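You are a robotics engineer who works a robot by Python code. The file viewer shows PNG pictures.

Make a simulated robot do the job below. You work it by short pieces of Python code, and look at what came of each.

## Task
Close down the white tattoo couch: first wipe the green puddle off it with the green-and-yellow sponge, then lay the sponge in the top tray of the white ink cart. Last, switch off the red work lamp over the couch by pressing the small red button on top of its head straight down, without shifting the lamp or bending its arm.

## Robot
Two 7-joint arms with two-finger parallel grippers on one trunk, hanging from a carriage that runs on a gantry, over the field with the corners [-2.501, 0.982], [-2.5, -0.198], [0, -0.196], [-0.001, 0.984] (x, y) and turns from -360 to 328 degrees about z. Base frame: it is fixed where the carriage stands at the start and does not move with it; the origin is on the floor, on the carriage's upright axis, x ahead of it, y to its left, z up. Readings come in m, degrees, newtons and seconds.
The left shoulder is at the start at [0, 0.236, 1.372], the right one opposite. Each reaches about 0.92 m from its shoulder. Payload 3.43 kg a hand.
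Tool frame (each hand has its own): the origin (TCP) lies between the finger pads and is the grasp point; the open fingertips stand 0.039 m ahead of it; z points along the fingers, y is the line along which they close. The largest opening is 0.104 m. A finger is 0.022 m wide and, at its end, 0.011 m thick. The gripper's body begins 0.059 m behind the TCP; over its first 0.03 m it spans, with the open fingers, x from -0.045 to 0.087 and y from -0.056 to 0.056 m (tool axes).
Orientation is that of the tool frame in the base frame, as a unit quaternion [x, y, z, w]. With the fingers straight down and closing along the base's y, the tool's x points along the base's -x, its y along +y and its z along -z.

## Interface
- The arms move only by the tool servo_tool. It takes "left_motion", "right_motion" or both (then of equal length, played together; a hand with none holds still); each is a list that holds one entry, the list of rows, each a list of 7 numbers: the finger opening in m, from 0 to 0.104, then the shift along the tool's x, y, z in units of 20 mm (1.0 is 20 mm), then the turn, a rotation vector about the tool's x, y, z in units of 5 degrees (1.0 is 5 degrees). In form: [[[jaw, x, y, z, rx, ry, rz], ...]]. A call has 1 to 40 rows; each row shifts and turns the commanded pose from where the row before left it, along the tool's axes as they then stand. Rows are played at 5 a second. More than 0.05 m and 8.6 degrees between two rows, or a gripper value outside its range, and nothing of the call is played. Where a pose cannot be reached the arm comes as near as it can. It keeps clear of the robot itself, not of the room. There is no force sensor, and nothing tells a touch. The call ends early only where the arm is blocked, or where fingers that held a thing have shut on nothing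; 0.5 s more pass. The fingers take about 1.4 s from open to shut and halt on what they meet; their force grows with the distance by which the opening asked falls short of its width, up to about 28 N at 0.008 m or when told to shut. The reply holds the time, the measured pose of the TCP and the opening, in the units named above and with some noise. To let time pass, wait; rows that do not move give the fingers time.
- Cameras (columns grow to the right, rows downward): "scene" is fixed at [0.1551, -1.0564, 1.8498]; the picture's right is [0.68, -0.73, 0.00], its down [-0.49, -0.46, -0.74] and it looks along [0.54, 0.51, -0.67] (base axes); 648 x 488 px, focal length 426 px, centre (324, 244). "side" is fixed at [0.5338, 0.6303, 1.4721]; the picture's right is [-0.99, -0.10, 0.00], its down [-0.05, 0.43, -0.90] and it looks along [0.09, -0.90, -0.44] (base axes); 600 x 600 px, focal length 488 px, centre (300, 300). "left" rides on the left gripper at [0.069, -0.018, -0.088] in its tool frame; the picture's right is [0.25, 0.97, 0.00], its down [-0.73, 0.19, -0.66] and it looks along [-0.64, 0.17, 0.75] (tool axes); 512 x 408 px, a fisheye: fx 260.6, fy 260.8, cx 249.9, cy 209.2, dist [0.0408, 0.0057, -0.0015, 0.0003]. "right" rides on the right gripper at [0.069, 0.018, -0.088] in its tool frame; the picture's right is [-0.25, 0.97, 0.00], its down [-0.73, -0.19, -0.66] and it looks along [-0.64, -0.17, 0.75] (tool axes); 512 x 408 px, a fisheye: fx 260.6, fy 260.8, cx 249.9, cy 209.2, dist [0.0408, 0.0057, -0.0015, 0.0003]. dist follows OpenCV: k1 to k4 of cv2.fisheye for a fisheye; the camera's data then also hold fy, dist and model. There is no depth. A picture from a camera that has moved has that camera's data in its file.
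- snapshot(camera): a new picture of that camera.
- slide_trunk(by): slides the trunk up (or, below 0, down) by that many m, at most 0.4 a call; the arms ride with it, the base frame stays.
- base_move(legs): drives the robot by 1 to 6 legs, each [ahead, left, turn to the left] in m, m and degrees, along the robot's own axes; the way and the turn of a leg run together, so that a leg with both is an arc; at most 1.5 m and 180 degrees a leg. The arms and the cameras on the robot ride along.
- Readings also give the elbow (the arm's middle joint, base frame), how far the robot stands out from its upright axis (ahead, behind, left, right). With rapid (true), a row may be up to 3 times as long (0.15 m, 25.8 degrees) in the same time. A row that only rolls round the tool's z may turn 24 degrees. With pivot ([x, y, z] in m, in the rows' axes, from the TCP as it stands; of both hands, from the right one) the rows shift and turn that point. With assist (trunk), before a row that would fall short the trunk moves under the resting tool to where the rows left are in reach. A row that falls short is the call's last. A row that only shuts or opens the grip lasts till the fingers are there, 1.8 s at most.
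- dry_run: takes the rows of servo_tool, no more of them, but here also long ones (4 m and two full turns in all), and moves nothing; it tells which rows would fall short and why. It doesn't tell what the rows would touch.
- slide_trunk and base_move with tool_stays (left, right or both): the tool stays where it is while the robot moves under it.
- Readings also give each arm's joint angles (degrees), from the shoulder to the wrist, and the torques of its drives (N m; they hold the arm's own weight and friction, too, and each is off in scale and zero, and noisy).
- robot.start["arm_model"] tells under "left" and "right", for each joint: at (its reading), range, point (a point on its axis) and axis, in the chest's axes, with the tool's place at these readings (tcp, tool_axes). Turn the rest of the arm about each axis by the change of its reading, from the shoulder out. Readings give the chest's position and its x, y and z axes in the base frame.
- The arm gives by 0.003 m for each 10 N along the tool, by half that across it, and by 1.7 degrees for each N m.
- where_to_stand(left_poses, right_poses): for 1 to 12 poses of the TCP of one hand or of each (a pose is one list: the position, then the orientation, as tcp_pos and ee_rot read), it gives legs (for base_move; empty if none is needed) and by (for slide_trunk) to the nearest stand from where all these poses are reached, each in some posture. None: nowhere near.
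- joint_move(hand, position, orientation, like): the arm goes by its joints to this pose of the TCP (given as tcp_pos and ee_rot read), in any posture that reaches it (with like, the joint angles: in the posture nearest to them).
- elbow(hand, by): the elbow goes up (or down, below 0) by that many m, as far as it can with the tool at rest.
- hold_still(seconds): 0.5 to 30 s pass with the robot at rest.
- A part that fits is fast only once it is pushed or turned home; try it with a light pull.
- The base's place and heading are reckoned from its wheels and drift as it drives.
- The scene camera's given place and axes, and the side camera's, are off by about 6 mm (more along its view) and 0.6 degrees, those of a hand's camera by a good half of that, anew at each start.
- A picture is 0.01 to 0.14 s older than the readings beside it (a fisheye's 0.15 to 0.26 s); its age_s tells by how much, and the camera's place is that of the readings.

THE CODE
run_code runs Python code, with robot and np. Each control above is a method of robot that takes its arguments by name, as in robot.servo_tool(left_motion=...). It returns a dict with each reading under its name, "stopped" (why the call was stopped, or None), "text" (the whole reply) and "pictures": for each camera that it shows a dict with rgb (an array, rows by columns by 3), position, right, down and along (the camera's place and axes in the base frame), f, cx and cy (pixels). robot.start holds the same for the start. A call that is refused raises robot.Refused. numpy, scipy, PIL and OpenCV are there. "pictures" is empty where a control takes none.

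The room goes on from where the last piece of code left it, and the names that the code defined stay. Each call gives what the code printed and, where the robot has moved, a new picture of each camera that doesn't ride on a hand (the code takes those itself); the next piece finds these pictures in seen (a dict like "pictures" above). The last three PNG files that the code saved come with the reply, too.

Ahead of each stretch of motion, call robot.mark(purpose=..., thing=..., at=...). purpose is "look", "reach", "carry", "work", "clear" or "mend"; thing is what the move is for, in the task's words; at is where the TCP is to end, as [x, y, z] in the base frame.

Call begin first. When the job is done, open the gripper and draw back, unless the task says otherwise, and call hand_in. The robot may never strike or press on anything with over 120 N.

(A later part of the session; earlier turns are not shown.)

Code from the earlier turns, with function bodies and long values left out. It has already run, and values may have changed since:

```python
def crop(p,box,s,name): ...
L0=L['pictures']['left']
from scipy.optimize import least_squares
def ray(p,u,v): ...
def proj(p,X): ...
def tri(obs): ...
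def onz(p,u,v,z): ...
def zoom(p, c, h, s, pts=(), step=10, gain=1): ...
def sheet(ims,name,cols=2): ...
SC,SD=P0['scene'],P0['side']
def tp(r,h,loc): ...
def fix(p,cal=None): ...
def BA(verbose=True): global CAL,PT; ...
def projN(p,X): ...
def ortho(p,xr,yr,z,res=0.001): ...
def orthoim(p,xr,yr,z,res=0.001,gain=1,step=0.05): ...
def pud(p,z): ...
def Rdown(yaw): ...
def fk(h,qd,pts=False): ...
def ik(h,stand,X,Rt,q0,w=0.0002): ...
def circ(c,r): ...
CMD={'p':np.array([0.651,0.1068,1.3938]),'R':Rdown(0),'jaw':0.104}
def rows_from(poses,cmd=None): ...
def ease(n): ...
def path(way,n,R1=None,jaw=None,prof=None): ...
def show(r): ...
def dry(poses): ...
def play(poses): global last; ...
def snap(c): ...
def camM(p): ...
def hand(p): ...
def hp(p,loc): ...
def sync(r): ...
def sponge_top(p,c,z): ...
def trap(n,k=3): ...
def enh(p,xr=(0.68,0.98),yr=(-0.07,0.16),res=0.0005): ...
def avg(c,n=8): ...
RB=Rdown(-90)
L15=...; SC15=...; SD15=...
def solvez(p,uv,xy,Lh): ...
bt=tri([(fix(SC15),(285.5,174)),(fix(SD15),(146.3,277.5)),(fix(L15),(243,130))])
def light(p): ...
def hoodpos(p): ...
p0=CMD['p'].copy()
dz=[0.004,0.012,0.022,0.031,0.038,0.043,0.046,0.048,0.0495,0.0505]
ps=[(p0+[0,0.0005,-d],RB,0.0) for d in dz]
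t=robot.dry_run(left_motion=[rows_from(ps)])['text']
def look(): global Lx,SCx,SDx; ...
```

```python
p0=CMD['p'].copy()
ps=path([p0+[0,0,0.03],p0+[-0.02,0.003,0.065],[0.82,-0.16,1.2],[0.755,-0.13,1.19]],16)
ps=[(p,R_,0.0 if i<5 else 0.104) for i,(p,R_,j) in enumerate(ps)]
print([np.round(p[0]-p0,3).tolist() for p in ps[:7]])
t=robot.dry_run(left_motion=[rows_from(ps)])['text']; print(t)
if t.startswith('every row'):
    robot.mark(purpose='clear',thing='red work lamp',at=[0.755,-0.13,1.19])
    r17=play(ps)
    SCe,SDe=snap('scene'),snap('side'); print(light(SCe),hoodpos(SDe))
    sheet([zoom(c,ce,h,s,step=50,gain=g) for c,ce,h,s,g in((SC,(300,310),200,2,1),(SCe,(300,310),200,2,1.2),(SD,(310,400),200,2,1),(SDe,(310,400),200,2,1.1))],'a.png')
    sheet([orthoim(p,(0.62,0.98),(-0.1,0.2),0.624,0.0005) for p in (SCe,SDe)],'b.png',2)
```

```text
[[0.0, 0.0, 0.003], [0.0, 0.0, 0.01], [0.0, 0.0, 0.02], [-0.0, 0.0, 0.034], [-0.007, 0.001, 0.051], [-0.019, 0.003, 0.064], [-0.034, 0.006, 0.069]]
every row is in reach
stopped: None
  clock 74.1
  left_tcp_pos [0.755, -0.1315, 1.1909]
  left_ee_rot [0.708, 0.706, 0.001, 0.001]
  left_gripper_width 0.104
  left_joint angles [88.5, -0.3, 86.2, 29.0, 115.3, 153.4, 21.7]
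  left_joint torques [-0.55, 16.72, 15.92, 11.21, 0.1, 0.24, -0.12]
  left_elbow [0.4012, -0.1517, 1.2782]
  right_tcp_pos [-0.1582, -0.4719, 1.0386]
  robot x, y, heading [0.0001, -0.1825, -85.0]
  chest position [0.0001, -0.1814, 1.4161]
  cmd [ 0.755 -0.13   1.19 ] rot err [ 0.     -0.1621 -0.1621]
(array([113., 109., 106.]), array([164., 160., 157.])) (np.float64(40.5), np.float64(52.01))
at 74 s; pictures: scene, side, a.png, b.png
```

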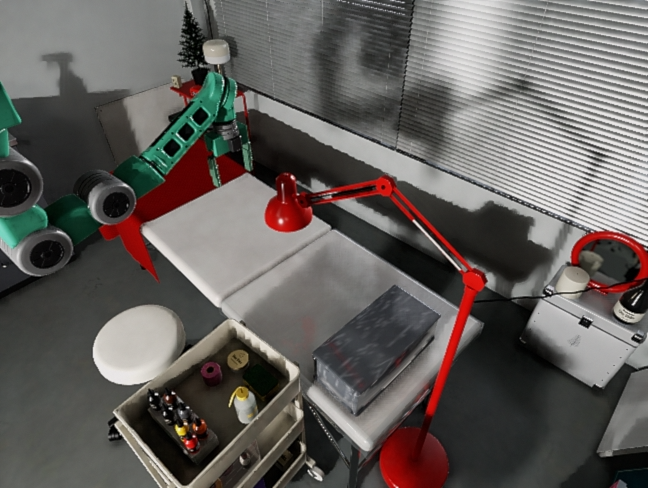

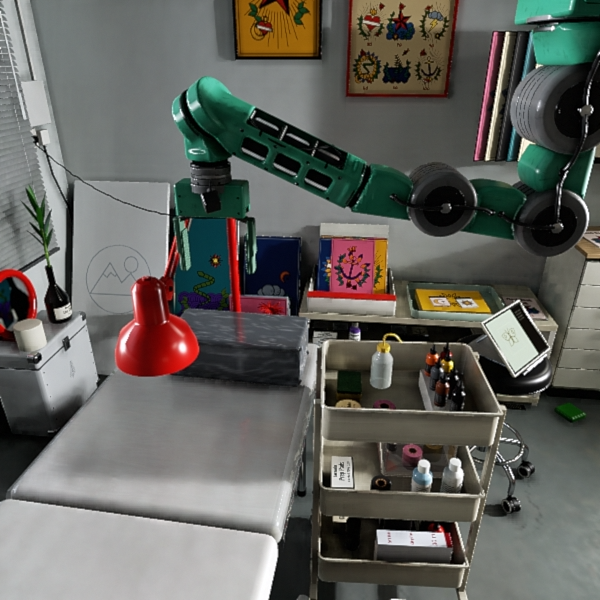

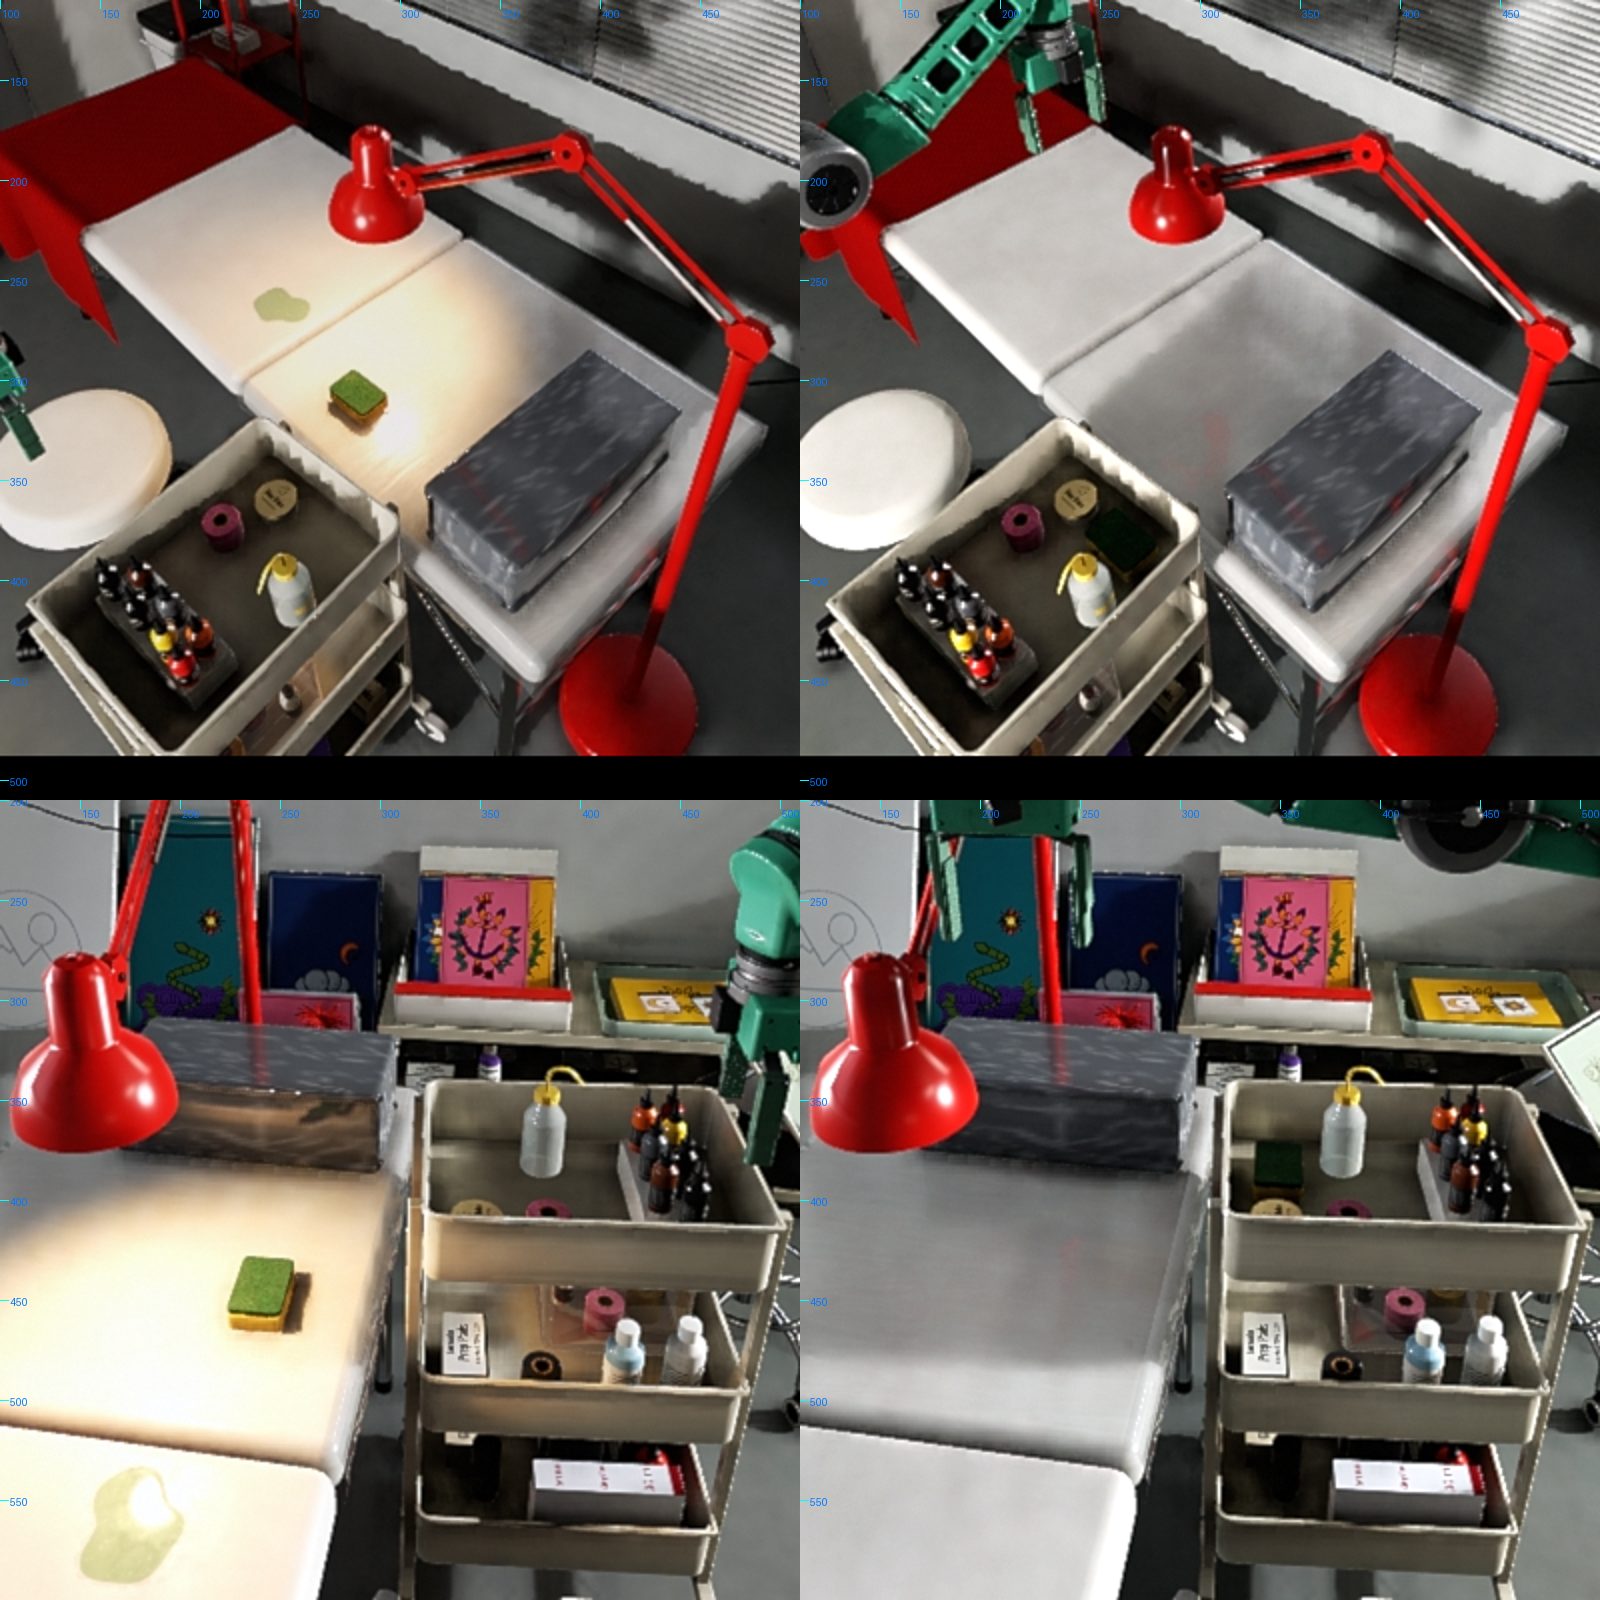

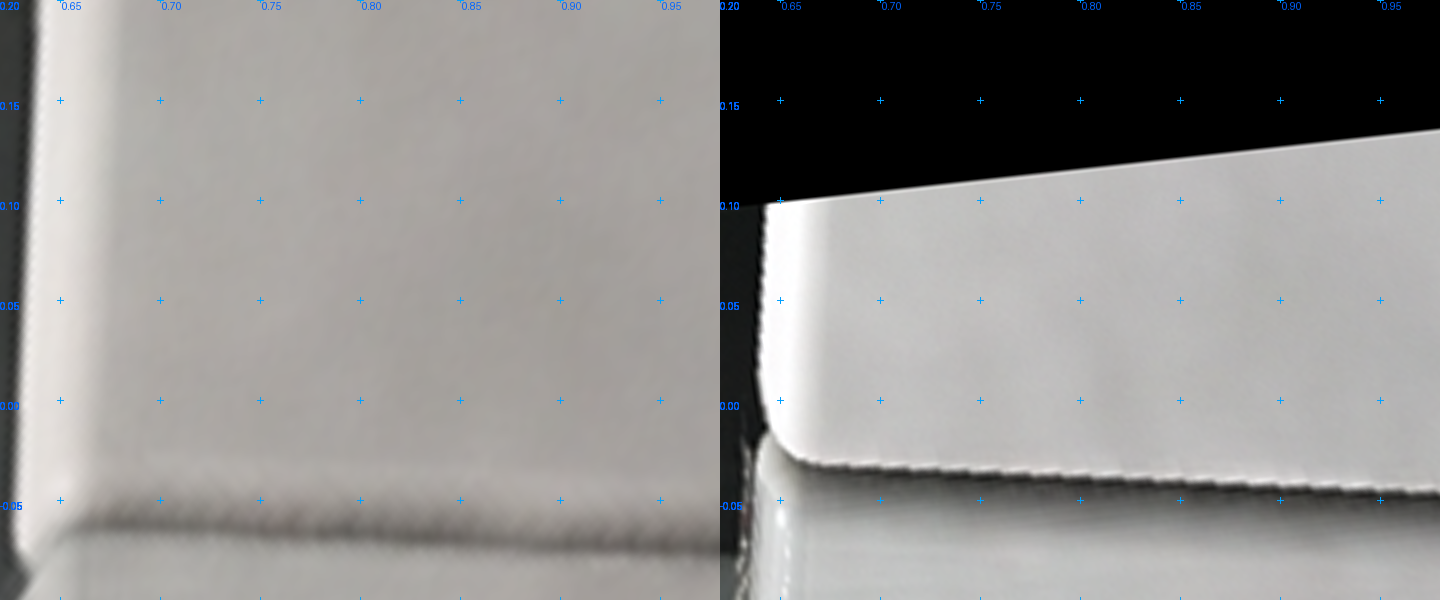

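Request:
hand_in()

```text
Handed in.
```

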